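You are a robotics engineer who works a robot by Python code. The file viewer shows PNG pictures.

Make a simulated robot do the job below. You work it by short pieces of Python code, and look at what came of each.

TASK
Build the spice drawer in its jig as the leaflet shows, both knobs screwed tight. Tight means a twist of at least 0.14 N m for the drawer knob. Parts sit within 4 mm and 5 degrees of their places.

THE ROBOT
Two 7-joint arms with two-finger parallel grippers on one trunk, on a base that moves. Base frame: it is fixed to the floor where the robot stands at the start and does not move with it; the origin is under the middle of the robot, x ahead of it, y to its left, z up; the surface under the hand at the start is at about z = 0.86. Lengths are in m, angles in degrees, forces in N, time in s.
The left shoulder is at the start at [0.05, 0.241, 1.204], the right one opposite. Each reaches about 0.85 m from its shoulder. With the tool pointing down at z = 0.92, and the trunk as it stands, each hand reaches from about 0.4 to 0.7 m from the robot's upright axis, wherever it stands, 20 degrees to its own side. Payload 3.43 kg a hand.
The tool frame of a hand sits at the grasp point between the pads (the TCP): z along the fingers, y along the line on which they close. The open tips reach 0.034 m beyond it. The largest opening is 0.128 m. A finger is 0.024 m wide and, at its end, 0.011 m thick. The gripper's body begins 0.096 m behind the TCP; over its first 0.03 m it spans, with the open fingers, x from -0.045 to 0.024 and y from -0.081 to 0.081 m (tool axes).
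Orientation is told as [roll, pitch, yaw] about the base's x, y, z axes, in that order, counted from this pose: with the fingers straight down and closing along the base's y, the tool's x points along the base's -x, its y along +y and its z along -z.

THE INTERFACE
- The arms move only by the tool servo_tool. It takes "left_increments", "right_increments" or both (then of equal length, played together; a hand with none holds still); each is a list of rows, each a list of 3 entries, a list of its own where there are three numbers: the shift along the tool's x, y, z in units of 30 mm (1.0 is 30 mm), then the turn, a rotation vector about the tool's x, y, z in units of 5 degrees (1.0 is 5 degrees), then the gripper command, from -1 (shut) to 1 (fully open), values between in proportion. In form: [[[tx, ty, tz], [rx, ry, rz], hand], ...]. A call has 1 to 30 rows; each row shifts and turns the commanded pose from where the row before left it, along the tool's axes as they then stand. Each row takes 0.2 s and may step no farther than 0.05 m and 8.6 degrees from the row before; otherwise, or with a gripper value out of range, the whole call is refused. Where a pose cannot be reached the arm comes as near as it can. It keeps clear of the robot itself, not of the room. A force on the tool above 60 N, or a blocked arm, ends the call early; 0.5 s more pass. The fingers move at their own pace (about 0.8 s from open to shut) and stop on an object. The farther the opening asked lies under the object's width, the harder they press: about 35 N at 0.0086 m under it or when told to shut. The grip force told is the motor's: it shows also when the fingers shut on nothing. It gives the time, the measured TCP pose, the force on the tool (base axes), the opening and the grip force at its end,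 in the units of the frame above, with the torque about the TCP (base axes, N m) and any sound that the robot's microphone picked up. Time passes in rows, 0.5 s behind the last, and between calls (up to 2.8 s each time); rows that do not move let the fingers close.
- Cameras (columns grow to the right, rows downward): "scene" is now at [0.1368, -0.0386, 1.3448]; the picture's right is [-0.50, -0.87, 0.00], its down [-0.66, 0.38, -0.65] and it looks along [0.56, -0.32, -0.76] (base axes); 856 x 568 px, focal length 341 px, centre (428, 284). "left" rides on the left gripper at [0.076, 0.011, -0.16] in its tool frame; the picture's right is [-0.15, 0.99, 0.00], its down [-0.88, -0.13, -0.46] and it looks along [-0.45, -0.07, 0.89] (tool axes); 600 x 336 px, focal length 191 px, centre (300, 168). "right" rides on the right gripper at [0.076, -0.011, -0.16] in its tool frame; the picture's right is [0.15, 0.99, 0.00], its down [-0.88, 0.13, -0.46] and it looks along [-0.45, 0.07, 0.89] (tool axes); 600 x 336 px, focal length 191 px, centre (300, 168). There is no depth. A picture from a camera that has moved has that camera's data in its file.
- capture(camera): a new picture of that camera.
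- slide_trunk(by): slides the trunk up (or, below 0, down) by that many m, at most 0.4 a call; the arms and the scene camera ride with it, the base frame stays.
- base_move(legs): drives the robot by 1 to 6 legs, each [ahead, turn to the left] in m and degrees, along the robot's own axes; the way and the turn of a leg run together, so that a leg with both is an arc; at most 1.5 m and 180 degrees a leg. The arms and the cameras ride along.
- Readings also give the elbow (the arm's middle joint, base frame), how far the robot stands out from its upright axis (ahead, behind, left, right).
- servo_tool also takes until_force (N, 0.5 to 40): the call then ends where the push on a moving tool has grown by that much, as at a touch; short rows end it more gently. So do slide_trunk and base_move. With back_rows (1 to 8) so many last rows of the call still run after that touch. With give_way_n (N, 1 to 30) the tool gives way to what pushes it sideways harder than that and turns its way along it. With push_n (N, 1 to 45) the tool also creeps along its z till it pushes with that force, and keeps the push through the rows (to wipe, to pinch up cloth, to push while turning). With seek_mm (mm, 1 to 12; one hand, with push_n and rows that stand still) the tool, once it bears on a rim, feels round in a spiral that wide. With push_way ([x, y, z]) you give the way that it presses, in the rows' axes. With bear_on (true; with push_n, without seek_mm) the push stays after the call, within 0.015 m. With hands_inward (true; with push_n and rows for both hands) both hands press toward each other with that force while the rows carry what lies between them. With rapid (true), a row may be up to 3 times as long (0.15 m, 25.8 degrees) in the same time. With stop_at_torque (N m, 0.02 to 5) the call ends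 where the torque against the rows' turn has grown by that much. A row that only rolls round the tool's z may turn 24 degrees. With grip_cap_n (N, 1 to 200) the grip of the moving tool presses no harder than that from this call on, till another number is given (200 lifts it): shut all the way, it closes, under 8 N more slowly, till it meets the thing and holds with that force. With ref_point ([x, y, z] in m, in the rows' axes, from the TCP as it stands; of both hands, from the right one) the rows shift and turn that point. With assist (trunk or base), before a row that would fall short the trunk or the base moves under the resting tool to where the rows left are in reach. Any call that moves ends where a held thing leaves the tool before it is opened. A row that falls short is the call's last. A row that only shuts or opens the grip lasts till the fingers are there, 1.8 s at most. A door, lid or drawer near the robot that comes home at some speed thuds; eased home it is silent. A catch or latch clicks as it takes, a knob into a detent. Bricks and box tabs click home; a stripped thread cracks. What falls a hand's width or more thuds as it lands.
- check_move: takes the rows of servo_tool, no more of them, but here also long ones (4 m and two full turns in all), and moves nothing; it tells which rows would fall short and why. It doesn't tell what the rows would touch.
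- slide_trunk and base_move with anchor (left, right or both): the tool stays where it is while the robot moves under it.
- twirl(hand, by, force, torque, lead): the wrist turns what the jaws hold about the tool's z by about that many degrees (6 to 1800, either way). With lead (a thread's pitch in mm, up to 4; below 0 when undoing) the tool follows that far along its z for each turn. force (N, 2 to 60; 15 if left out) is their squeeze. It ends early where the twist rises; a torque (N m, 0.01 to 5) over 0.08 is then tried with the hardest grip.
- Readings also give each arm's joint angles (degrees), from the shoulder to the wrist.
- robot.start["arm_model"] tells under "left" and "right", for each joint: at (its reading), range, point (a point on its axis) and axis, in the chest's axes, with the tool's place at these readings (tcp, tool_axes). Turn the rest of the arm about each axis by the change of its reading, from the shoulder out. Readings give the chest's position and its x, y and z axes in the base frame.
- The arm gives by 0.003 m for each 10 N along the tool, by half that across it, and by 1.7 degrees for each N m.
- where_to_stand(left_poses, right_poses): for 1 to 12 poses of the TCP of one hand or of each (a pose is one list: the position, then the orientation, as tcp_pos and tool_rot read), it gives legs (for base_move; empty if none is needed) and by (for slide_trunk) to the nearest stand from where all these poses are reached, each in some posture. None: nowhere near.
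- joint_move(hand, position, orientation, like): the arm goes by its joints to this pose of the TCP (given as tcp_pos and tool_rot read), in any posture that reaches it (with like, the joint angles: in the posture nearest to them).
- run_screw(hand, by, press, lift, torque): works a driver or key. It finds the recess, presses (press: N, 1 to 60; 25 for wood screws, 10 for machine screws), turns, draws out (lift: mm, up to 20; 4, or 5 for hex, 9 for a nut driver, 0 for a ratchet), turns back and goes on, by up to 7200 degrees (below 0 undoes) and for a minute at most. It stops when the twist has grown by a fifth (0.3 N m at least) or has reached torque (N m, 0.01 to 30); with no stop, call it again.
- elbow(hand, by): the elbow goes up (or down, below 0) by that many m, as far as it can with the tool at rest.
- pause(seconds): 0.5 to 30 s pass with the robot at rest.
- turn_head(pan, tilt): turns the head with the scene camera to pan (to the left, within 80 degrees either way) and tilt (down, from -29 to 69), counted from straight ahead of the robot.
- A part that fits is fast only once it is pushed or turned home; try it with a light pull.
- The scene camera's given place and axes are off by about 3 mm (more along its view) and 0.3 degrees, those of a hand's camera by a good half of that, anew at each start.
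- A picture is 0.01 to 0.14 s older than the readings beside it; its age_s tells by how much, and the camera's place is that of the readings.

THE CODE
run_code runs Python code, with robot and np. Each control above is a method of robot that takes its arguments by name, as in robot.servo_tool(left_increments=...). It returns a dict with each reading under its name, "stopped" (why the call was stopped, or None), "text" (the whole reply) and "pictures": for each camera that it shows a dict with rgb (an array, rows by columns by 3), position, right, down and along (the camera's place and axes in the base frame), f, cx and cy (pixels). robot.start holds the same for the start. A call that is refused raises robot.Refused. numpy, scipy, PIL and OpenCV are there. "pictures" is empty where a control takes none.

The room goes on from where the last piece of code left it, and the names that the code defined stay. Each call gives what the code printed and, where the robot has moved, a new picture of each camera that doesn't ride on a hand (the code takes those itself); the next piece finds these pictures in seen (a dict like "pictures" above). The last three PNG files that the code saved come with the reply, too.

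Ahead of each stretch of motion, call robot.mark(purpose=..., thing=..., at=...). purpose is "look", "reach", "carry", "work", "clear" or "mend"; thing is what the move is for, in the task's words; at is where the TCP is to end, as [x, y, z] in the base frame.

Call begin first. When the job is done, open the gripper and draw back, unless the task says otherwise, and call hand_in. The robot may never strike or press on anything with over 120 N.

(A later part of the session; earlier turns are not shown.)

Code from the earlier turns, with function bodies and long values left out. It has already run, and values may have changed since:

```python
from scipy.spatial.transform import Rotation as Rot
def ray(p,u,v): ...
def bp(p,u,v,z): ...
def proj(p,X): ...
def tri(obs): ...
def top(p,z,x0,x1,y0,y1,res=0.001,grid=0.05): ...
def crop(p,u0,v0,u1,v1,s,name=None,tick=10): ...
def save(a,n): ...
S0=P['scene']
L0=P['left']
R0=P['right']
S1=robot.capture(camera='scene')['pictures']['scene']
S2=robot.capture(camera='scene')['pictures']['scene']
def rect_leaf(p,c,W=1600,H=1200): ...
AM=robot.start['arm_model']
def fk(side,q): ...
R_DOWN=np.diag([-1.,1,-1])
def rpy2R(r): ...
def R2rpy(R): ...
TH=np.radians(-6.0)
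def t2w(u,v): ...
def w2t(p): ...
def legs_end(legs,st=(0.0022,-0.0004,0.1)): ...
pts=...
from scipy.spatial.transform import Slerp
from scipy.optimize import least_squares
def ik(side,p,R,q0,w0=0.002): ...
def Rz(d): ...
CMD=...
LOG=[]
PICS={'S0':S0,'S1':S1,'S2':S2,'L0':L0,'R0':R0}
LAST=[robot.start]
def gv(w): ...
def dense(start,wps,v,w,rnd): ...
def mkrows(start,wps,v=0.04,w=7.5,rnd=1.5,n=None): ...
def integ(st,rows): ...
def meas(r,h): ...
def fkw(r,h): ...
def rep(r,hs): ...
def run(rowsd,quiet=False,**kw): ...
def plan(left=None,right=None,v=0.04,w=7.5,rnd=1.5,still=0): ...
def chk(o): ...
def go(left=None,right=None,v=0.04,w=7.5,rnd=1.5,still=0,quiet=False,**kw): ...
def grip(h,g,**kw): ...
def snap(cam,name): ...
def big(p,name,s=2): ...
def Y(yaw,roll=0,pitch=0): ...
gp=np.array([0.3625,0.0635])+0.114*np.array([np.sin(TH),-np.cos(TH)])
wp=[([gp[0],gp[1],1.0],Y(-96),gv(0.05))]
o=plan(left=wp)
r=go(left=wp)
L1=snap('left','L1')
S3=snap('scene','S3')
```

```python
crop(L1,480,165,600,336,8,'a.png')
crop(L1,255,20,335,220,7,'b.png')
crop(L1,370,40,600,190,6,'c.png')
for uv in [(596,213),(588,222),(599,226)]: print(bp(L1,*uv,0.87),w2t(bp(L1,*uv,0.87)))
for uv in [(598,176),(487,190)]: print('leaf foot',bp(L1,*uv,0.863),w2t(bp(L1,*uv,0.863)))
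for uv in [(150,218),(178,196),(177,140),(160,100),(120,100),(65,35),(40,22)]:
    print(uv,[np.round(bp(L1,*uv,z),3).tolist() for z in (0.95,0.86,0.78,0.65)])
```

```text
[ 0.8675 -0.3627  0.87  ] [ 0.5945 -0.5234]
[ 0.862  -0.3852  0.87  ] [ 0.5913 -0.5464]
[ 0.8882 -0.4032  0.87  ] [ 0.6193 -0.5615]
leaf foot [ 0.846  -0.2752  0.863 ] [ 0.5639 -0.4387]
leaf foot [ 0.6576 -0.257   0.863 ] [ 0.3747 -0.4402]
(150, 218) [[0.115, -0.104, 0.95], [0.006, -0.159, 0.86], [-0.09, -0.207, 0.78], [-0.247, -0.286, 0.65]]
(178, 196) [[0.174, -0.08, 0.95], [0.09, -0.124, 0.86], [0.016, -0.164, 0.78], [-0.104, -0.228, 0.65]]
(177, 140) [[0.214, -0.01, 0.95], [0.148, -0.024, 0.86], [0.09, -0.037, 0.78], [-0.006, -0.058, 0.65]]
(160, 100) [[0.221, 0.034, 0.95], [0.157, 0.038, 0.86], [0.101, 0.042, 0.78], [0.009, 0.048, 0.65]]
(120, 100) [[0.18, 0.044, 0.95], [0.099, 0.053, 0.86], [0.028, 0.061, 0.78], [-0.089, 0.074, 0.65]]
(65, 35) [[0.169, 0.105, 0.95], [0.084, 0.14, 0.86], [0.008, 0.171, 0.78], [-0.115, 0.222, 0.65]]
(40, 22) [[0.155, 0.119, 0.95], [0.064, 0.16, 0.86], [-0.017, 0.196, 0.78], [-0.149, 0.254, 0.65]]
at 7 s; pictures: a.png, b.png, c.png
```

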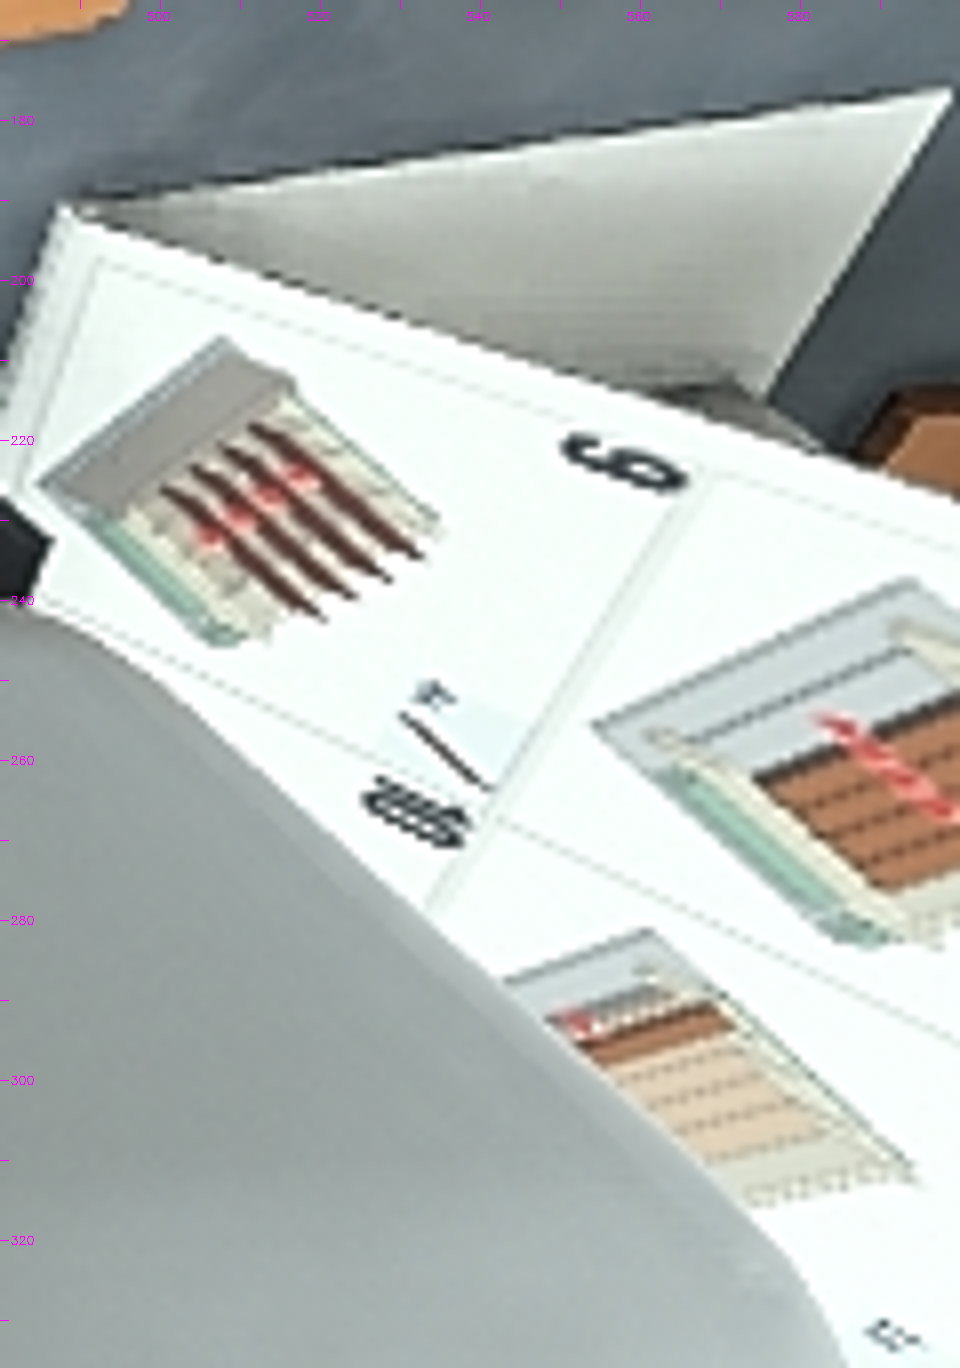

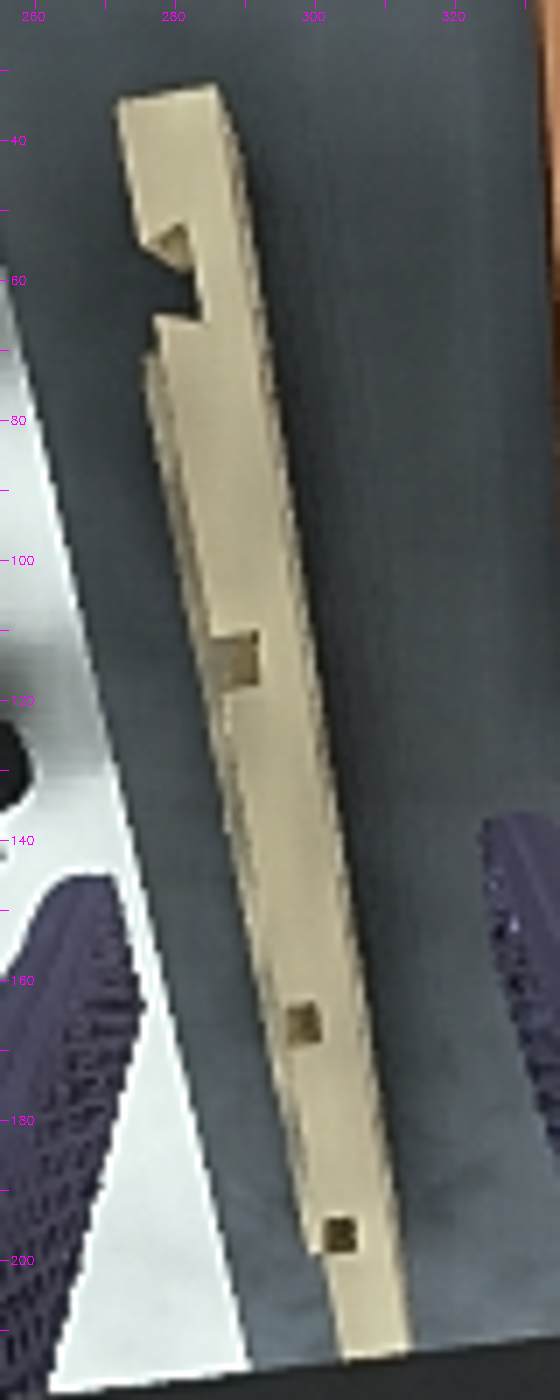

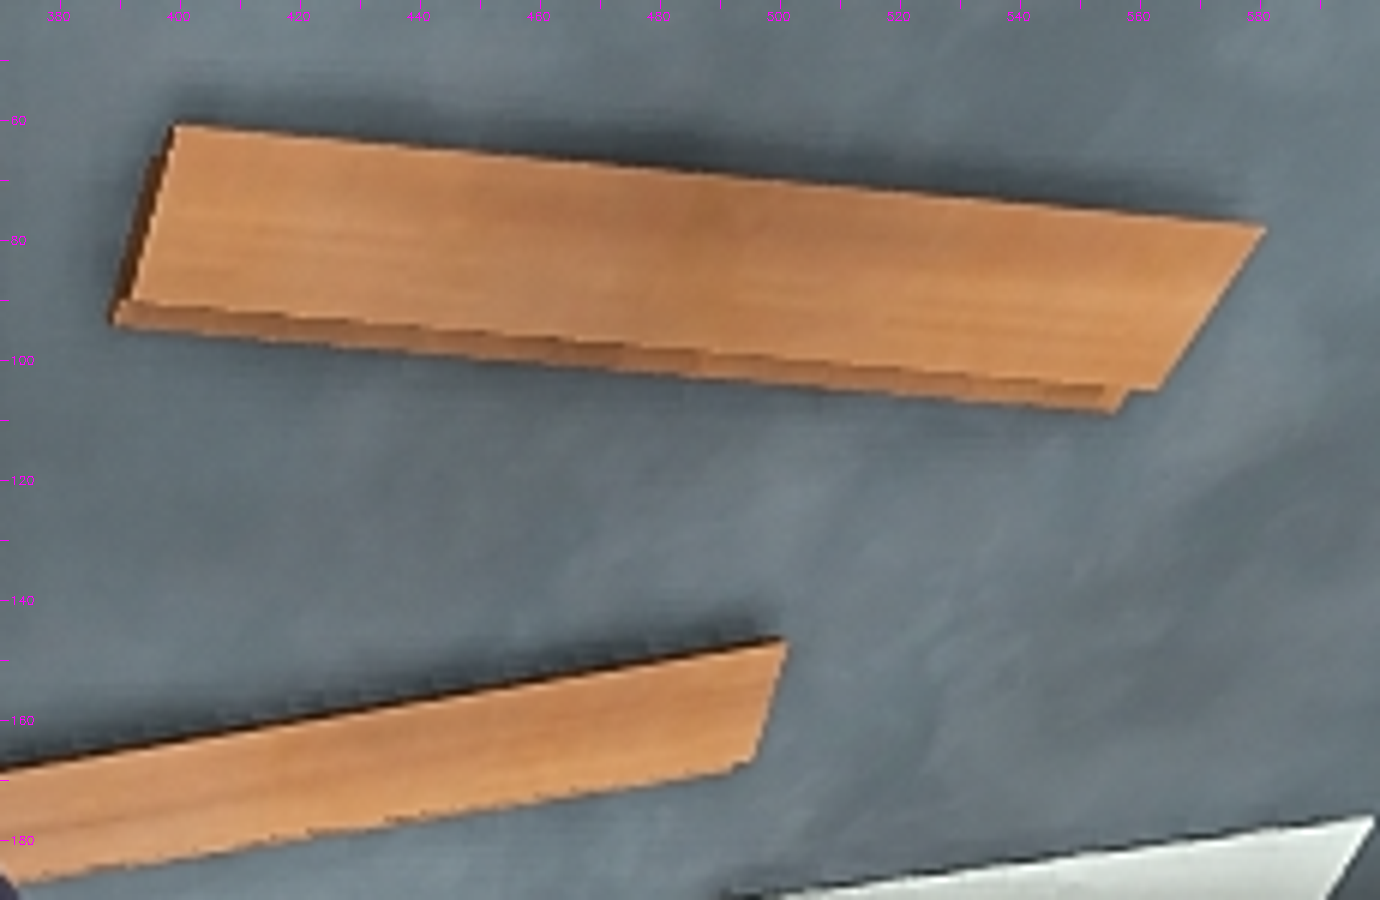

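```python
pl={'back_out':(285.8,32.2),'back_in':(271.5,34.3),'g1b':(282.2,58.8),'g2b':(291.7,113.8),'g3b':(300.7,166),'g4b':(305.7,196.3)}
for k,c in pl.items():
    a,b=pts[k]
    print(k,bp(L1,*c,0.928),bp(L0,*b,0.928),bp(S2,*a,0.928),tri([(S2,*a),(L0,*b),(L1,*c)]))
for uv in [(281.3,52),(283.7,65.6),(274.8,54.6),(277,65),(291.6,110),(292,117.6),(284.3,110.7),(313.6,213),(304,214.3)]: print(uv,bp(L1,*uv,0.928),w2t(bp(L1,*uv,0.928)))
print(w2t(gp))
print(L1['position']-CMD['left'][0], CMD['left'][1].T@(L1['position']-CMD['left'][0]),CMD['left'][1].T@(L1['position']-meas(LAST[0],'left')[0]))
```

```text
back_out [0.3643 0.0603 0.928 ] [0.3697 0.0599 0.928 ] [0.3685 0.065  0.928 ] (array([0.366 , 0.0607, 0.9344]), [[2.6, -0.7], [0.8, -1.4], [1.2, -2.2]])
back_in [0.3498 0.0623 0.928 ] [0.3539 0.0629 0.928 ] [0.3532 0.0654 0.928 ] (array([0.3514, 0.0626, 0.9332]), [[1.6, -0.5], [0.3, -1.0], [0.7, -1.8]])
g1b [0.354 0.039 0.928] [0.358  0.0391 0.928 ] [0.3589 0.0428 0.928 ] (array([0.3554, 0.0395, 0.9365]), [[2.0, -0.5], [0.6, -0.8], [0.5, -1.4]])
g2b [ 0.3482 -0.0186  0.928 ] [ 0.3539 -0.0189  0.928 ] [ 0.3528 -0.0146  0.928 ] (array([ 0.3503, -0.0168,  0.9359]), [[1.9, -1.0], [0.8, -1.4], [1.1, -0.6]])
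g3b [ 0.3412 -0.0888  0.928 ] [ 0.3459 -0.0893  0.928 ] [ 0.345  -0.0848  0.928 ] (array([ 0.3432, -0.0859,  0.9342]), [[1.7, -0.8], [0.9, -1.2], [0.9, -0.2]])
g4b [ 0.3358 -0.1393  0.928 ] [ 0.3402 -0.1388  0.928 ] [ 0.3401 -0.1351  0.928 ] (array([ 0.3379, -0.1347,  0.9349]), [[1.3, -0.6], [0.7, -1.0], [0.8, -0.0]])
(281.3, 52) [0.3549 0.0452 0.928 ] [ 0.042  -0.1714]
(283.7, 65.6) [0.3537 0.0325 0.928 ] [ 0.0421 -0.1841]
(274.8, 54.6) [0.3476 0.0446 0.928 ] [ 0.0348 -0.1727]
(277, 65) [0.3469 0.0349 0.928 ] [ 0.0351 -0.1824]
(291.6, 110) [ 0.3493 -0.0143  0.928 ] [ 0.0427 -0.2311]
(292, 117.6) [ 0.3473 -0.023   0.928 ] [ 0.0416 -0.2399]
(284.3, 110.7) [ 0.3407 -0.0129  0.928 ] [ 0.034  -0.2306]
(313.6, 213) [ 0.3401 -0.1732  0.928 ] [ 0.0502 -0.3901]
(304, 214.3) [ 0.325  -0.1719  0.928 ] [ 0.035  -0.3904]
[ 0.0477 -0.2664]
[0.0183 0.0738 0.1607] [ 0.0753  0.0105 -0.1607] [ 0.0751  0.0111 -0.1597]
at 7 s; pictures: none, as the robot has not moved
```

```python
for n in PICS: 
    p=PICS[n];print(n,p['position'],p['right'],p['down'],p['along'])
print(LAST[0]['text'])
def camR(p): return np.stack([p['right'],p['down'],p['along']],1)
for n,R in (('L0',R_DOWN),('L1',CMD['left'][1]),('R0',R_DOWN)): print(n,(R.T@camR(PICS[n])).T)
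crop(L1,205,125,400,230,7,'a.png',tick=5)
crop(L0,140,120,490,240,4,'b.png')
crop(S3,410,300,540,450,8,'c.png',tick=5)
```

```text
S0 [ 0.1368 -0.0386  1.3448] [-0.4996 -0.8663  0.    ] [-0.6618  0.3816 -0.6453] [ 0.559  -0.3224 -0.7639]
S1 [ 0.103  -0.0816  1.3662] [-0.9271 -0.3748  0.    ] [-0.2153  0.5324 -0.8186] [ 0.3068 -0.759  -0.5743]
S2 [ 0.1513 -0.0029  1.3515] [-0.0351 -0.9994  0.    ] [-0.7063  0.0248 -0.7075] [ 0.707  -0.0249 -0.7067]
L0 [ 0.2958 -0.0129  1.353 ] [ 0.1467  0.9891 -0.0004] [ 0.8797 -0.1302  0.4574] [ 0.4524 -0.0675 -0.8893]
R0 [ 0.2107 -0.4447  1.3093] [-0.1455  0.9894 -0.0014] [0.8806 0.1302 0.4555] [ 0.4508  0.0651 -0.8902]
L1 [0.3689 0.0239 1.1607] [ 0.9677 -0.2519  0.0026] [-0.2254 -0.8611  0.4557] [-0.1126 -0.4416 -0.8901]
S3 [ 0.1513 -0.0029  1.3537] [-0.035  -0.9994  0.    ] [-0.7063  0.0248 -0.7074] [ 0.707  -0.0248 -0.7068]
time: 6.9
left_tcp_pos: [0.35, -0.0496, 1.001]
left_tool_rot: [0.1, 0.0, -96.2]
left_force: [-0.1, 0.8, 0.1]
left_ft_torque: [0.0, 0.01, -0.04]
left_grip_width: 0.0549
left_gripper_force: 0.0
left_joint angles: [102.0, 5.1, -95.8, 101.0, 100.8, -83.2, -1.6]
left_elbow: [0.3528, 0.2502, 1.2676]
right_tcp_pos: [0.2881, -0.4335, 1.1513]
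right_tool_rot: [0.1, -0.1, -0.1]
right_force: [0.5, 0.5, 0.0]
right_ft_torque: [0.0, 0.03, 0.01]
right_grip_width: 0.1278
right_gripper_force: 0.1
right_joint angles: [32.8, 97.7, -0.5, 116.6, 112.1, -115.3, 29.3]
right_elbow: [0.0446, -0.5498, 1.2523]
left joints allow a turn about the tool's z of: [170.0, -200.0]
trunk travel left (down, up): [-0.375, 0.026]
robot x, y, heading: [0.0022, -0.0004, 0.1]
stands out: [0.417, 0.28, 0.303, 0.613]
chest position: [0.0009, 0.0006, 1.2064]
chest axes: [[1.0, 0.0, 0.0], [0.0, 1.0, 0.0], [0.0, 0.0, 1.0]]
head pan, tilt: [-2.0, 45.0]
L0 [[-0.1467  0.9891  0.0004]
 [-0.8797 -0.1302 -0.4574]
 [-0.4524 -0.0675  0.8893]]
L1 [[-0.1494  0.9887 -0.0026]
 [-0.8799 -0.1342 -0.4557]
 [-0.451  -0.0658  0.8901]]
R0 [[ 0.1455  0.9894  0.0014]
 [-0.8806  0.1302 -0.4555]
 [-0.4508  0.0651  0.8902]]
at 7 s; pictures: a.png, b.png, c.png
```

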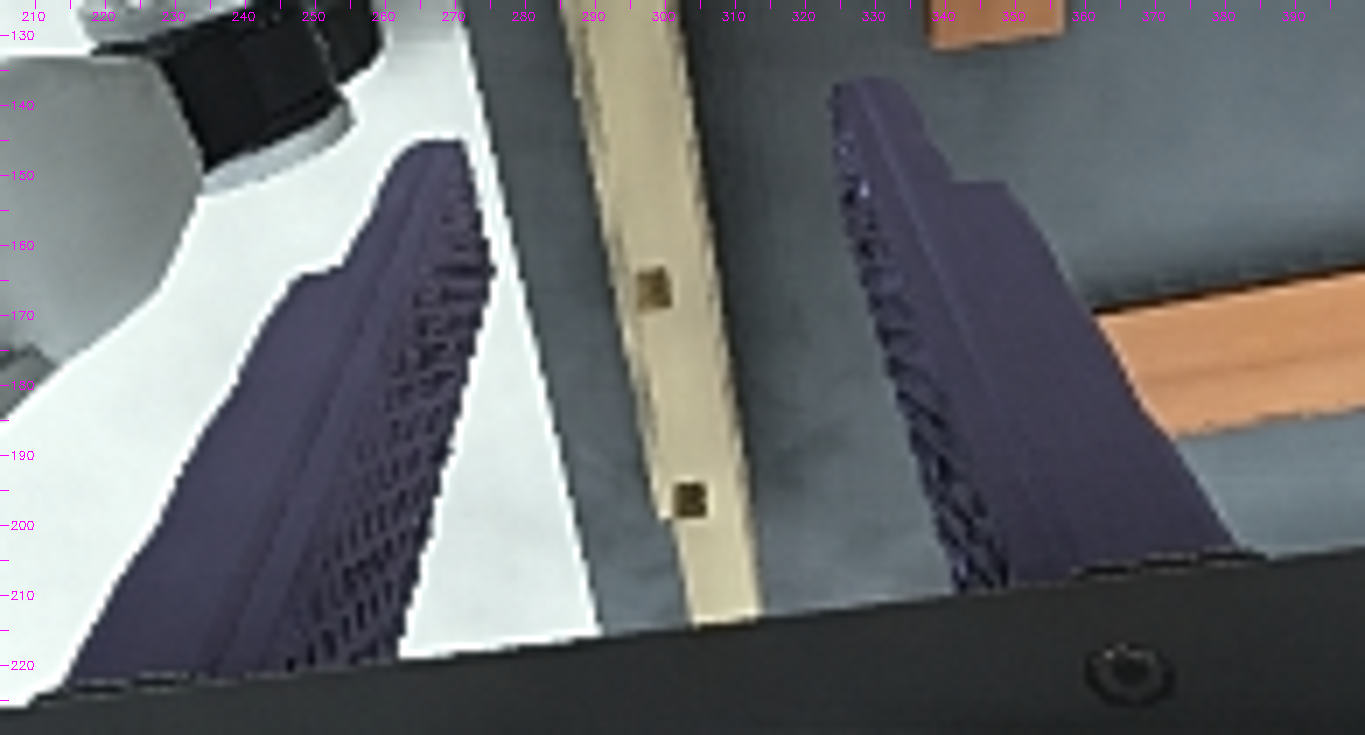

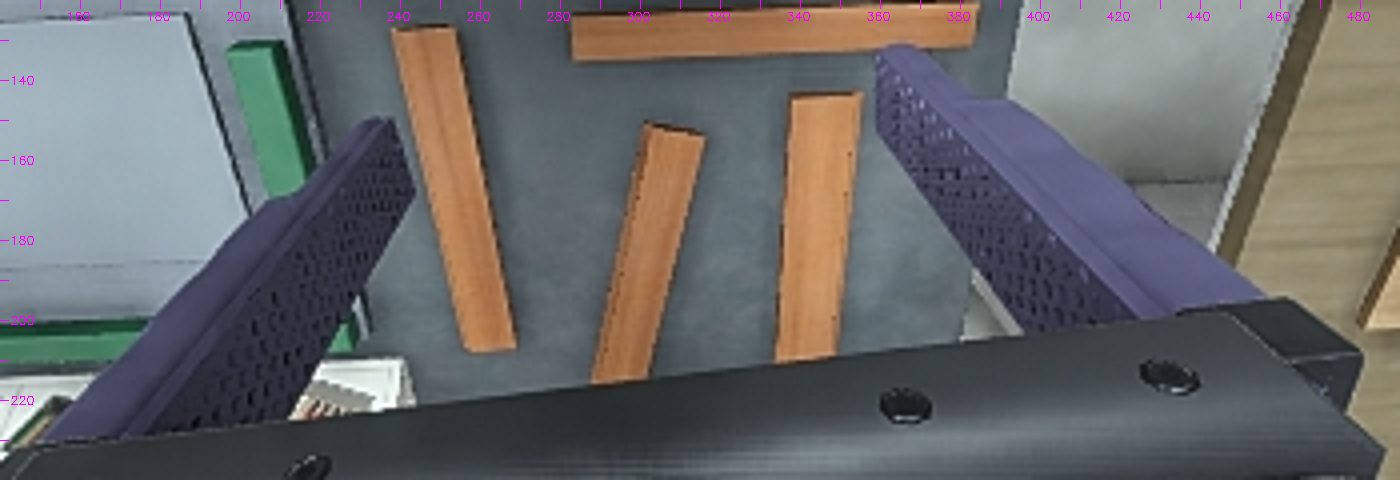

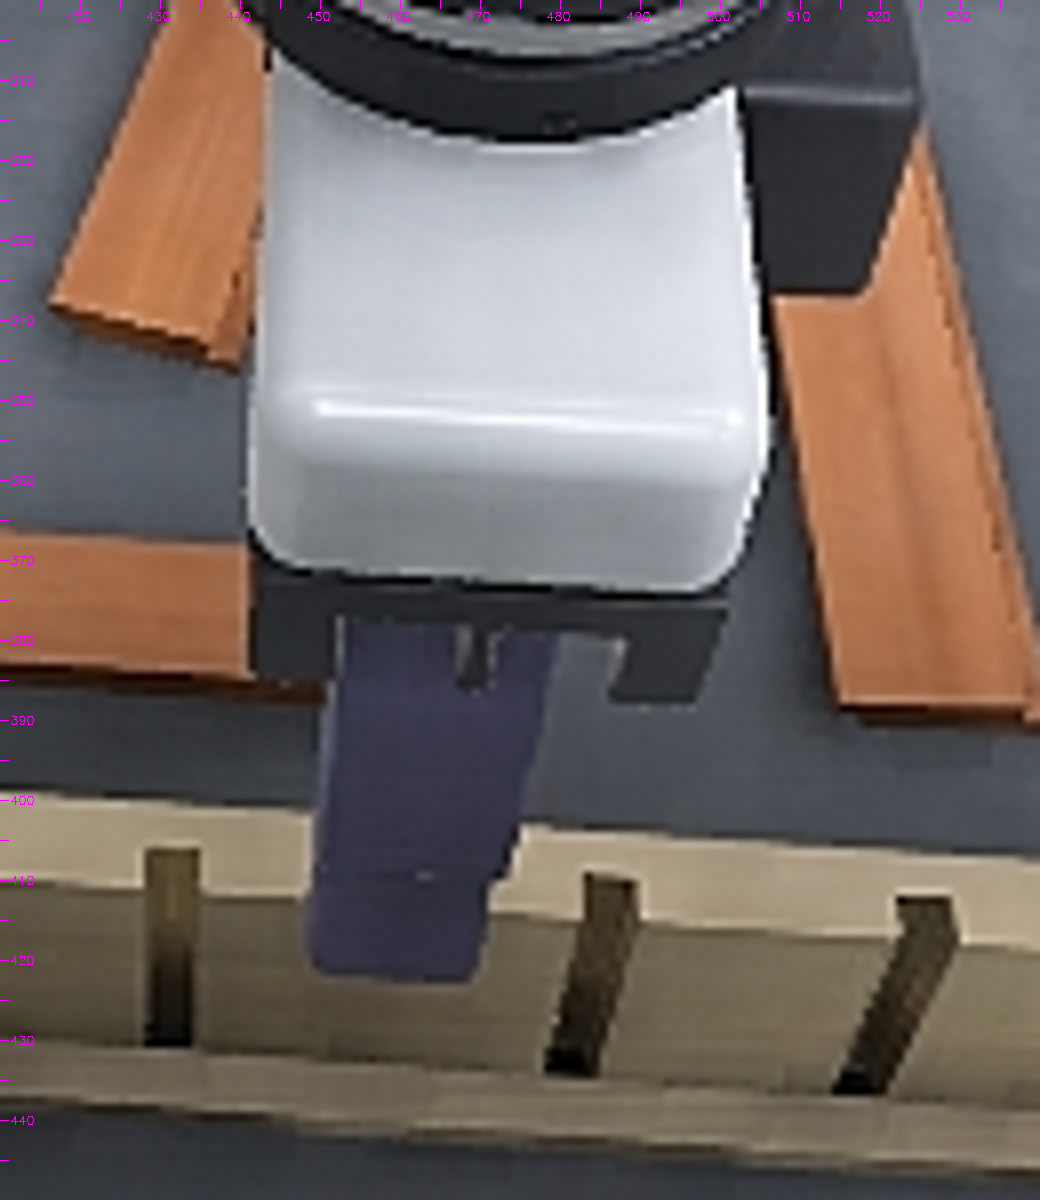

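```python
def orth(M):
    U,_,V=np.linalg.svd(M);return U@V
ML=orth(np.array([[-0.1467,0.9892,0],[-0.880,-0.1305,-0.4565],[-0.4516,-0.067,0.8897]]).T)
MR=np.diag([1,-1,1])@ML@np.diag([-1,1,1])
MOUNT={'left':(np.array([0.0760,0.0113,-0.160]),ML),'right':(np.array([0.0760,-0.0113,-0.160]),MR)}
def toolcam(h):
    t,M=MOUNT[h];return dict(position=t,right=M[:,0],down=M[:,1],along=M[:,2],f=190.8,cx=300.,cy=168.)
def tool_of(p,h):
    t,M=MOUNT[h];R=orth(camR(p))@M.T;return p['position']-R@t,R
TL=toolcam('left')
for uv in [(271.3,145),(275.8,163.5),(323.8,137.5),(325.3,155),(237.5,149.5),(243.5,167),(358.8,132),(359,152)]: print(uv,bp(TL,*uv,0.034))
print(tool_of(L1,'left')[0],R2rpy(tool_of(L1,'left')[1]))
for k,c in list(pl.items())+[('e',(313.6,213)),('e2',(304,214.3))]: print(k,bp(TL,*c,1.0007-0.932))
```

```text
(271.3, 145) [ 0.0096 -0.0298  0.034 ]
(275.8, 163.5) [-0.0128 -0.0295  0.034 ]
(323.8, 137.5) [0.0097 0.0269 0.034 ]
(325.3, 155) [-0.0106  0.0267  0.034 ]
(237.5, 149.5) [ 0.0099 -0.0673  0.034 ]
(243.5, 167) [-0.0118 -0.0668  0.034 ]
(358.8, 132) [0.0102 0.0635 0.034 ]
(359, 152) [-0.0125  0.0635  0.034 ]
[ 0.35   -0.0504  1.0006] [  0.1552   0.0304 -96.1559]
back_out [0.111  0.0023 0.0687]
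back_in [ 0.1114 -0.012   0.0687]
g1b [ 0.0891 -0.0055  0.0687]
g2b [ 0.0322 -0.0051  0.0687]
g3b [-0.0372 -0.0045  0.0687]
g4b [-0.0872 -0.0045  0.0687]
e [-0.1198  0.0033  0.0687]
e2 [-0.1202 -0.0116  0.0687]
at 7 s; pictures: none, as the robot has not moved
```

```python
gp2=np.array([0.3506,-0.0499])-0.0036*np.array([0.9945,-0.1045])
r=go(left=[([gp2[0],gp2[1],0.929],Y(-96),gv(0.036))],v=0.025)
L2=snap('left','L2')
r=grip('left',-1)
L3=snap('left','L3');S4=snap('scene','S4')
a=crop(L2,220,0,380,230,5);b=crop(L3,220,0,380,230,5);save(np.hstack([a,b]),'a.png')
print(tool_of(L2,'left')[0],R2rpy(tool_of(L2,'left')[1]),tool_of(L3,'left')[0],R2rpy(tool_of(L3,'left')[1]))
```

```text
left t 8.8 p [ 0.346  -0.0489  0.9299] rot [-0.1, 0.2, -96.2] p-cmd [-1.   0.6  0.9] drot [ 0.21  0.08 -0.2 ] fk-cmd [-1.2  0.3  1.6] 
   F [0.0, 0.7, 0.0] T [-0.05, 0.04, 0.0] w 0.04 0.1 q [96.8, 3.9, -102.7, 101.4, 94.4, -76.8, 0.1]
   NOTE None ["left joints allow a turn about the tool's z of: [170.0, -170.0]"]
left t 9.4 p [ 0.3463 -0.0493  0.9293] rot [-0.1, 0.2, -96.2] p-cmd [-0.7  0.2  0.3] drot [ 0.21  0.08 -0.2 ] fk-cmd [-1.3  0.9  1.7] 
   F [-0.6, 0.3, -0.5] T [0.0, 0.03, -0.02] w 0.0145 34.9 q [96.8, 4.0, -102.7, 101.5, 94.4, -76.8, 0.1]
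   NOTE None ["left joints allow a turn about the tool's z of: [170.0, -170.0]"]
[ 0.3464 -0.0494  0.9305] [ -0.0572   0.1862 -96.0911] [ 0.3452 -0.049   0.9302] [ -0.1524   0.1787 -96.156 ]
at 9 s; pictures: scene, a.png
```

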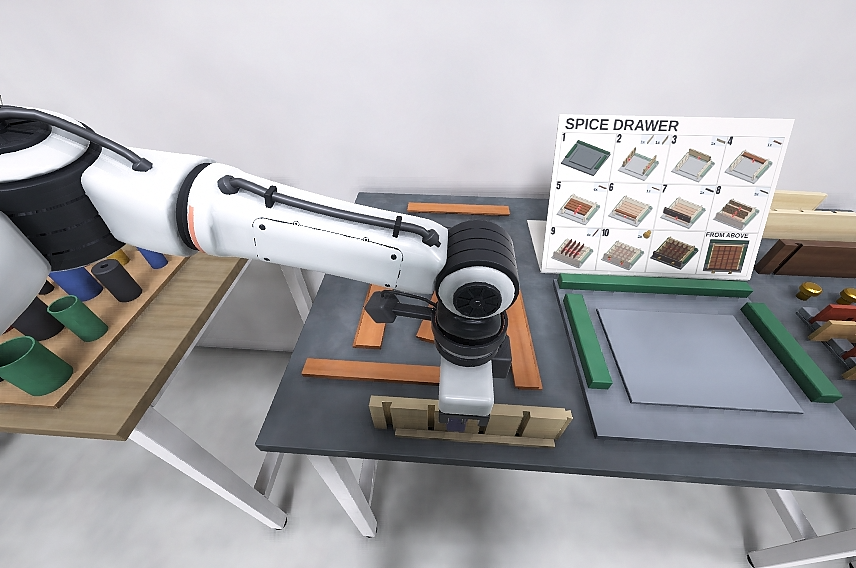

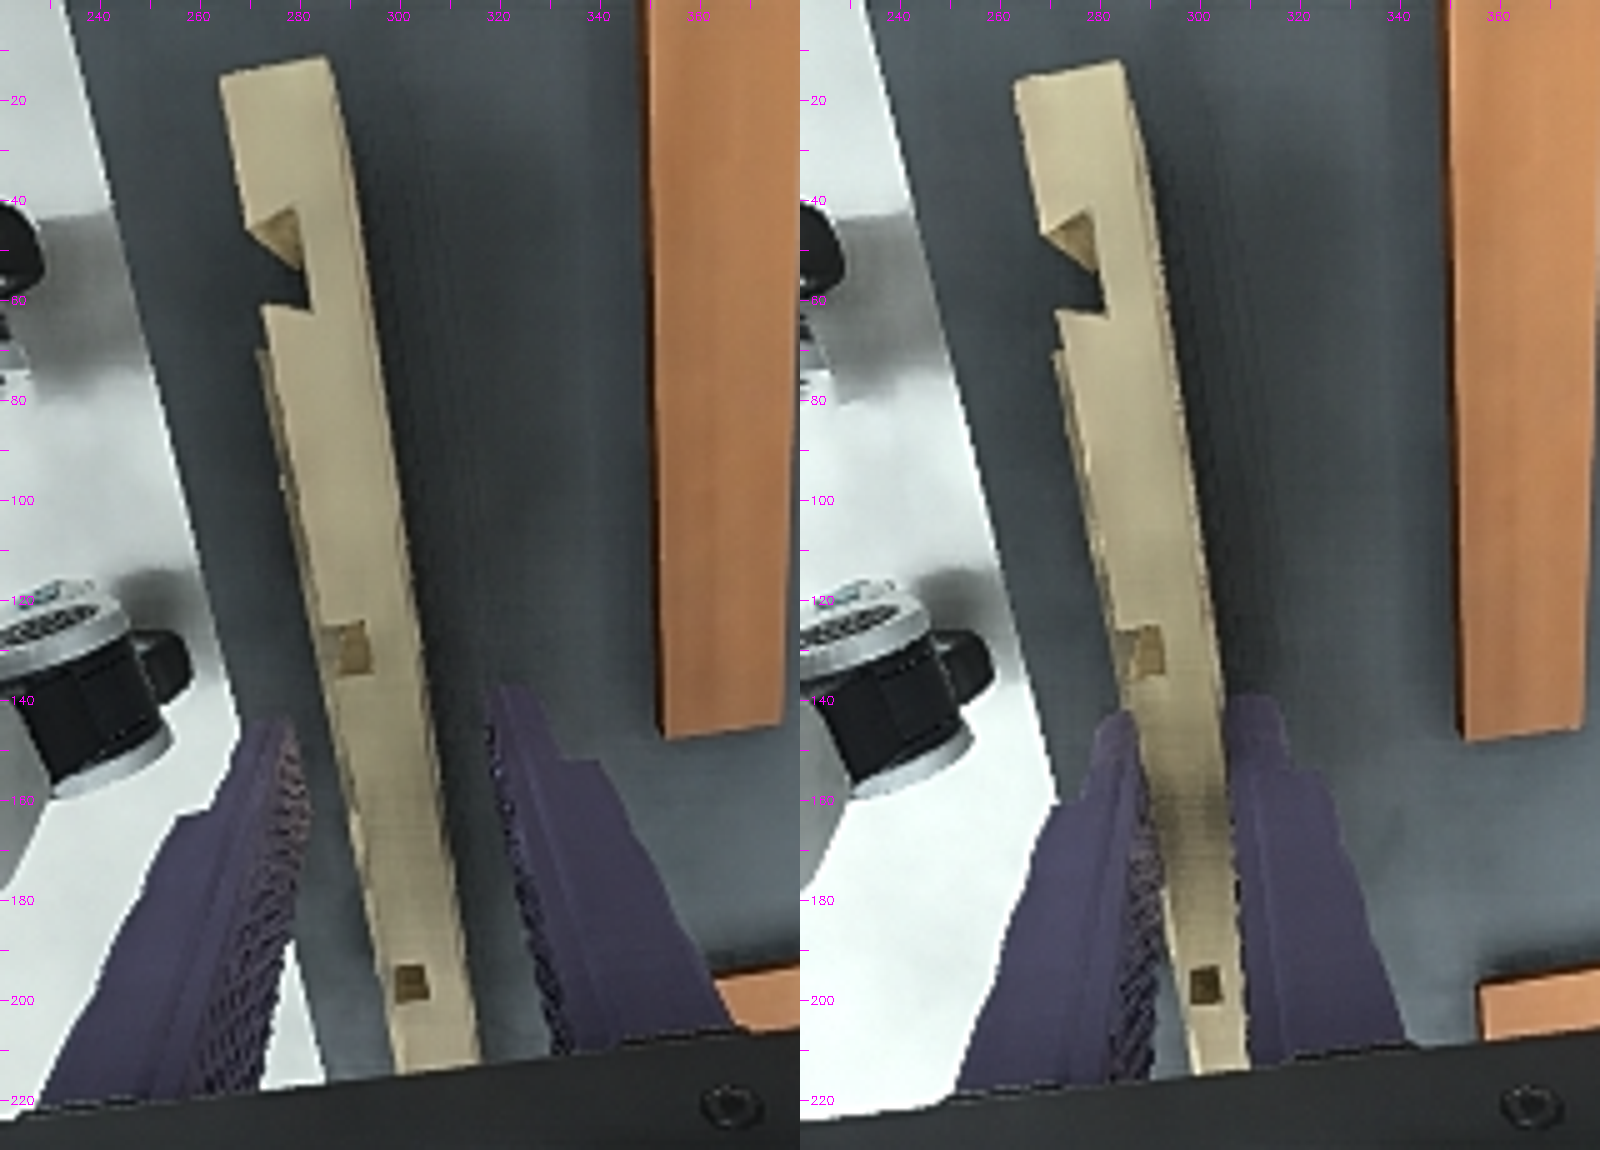

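```python
def basepose(): return np.array(LAST[0]['robot x, y, heading'])
def after(r,b0=None):
    if b0 is not None:
        b1=np.array(r['robot x, y, heading']);Rr=Rz(b1[2]-b0[2])
        for h in CMD:
            CMD[h][0]=Rr@(CMD[h][0]-[b0[0],b0[1],0])+[b1[0],b1[1],0];CMD[h][1]=Rr@CMD[h][1]
    LAST[0]=r
def drive(legs,**kw):
    b0=basepose();r=robot.base_move(legs=legs,**kw)
    after(r,None if 'anchor' in kw else b0)
    b=basepose();print('base',b,'T',w2t(b),b[2]+6,'stands',r['stands out']);rep(r,['left','right']);return r
def head(pan,tilt):
    r=robot.turn_head(pan=pan,tilt=tilt);LAST[0]=r;return r
def T3(u,v,z): return np.r_[t2w(u,v),z]
robot.mark(purpose='carry',thing='right side panel',at=T3(0.19,-0.78,0.94).tolist())
wp=[([gp2[0],gp2[1],0.975],Y(-96),-1,0.025),([0.39,0.03,1.07],Y(-180),-1)]
o=plan(left=wp);print(chk(o))
r=go(left=wp)
L4=snap('left','L4')
r=drive([[0,-84.7],[0.575,0],[0,88.6]])
head(0,52)
S5=snap('scene','S5');L5=snap('left','L5');R5=snap('right','R5')
big(L5,'a.png');big(R5,'b.png');big(L4,'c.png')
```

```text
every row is in reach
left t 12.9 p [0.3899 0.0305 1.0701] rot [0.2, 0.1, -179.9] p-cmd [-0.1  0.5  0.1] drot [-0.2 -0.1  0.1] fk-cmd [-0.5  1.   0.6] 
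   F [-0.3, 0.6, -1.8] T [0.03, -0.04, 0.04] w 0.0145 34.9 q [103.6, 19.5, -86.1, 102.5, 104.3, -95.1, -95.8]
   NOTE None ["left joints allow a turn about the tool's z of: [70.0, -300.0]"]
base [ 0.0457 -0.5602  3.6   ] T [-0.2022 -0.8057] 9.6 stands [0.492, 0.28, 0.377, 0.612]
left t 23.6 p [ 0.4332 -0.5082  1.0704] rot [0.0, -0.1, -176.2] p-cmd [ 2.3 -2.   0.4] drot [-0.01  0.1   0.3 ] fk-cmd [ 0.6 -1.1  1.5] 
   F [0.4, 0.2, -1.6] T [0.01, -0.04, 0.0] w 0.0145 34.8 q [103.5, 19.3, -86.0, 102.1, 104.4, -95.4, -95.9]
right t 23.6 p [ 0.3575 -0.976   1.149 ] rot [0.0, 0.0, 3.6] p-cmd [ 0.6 -1.1 -1. ] drot [0.  0.  0.1] fk-cmd [-0.  -1.5  1.5] 
   F [0.2, 0.3, -0.8] T [0.05, 0.0, 0.03] w 0.1278 0.0 q [30.4, 98.5, 2.0, 116.1, 112.8, -115.2, 29.1]
at 25 s; pictures: scene, a.png, b.png, c.png
```

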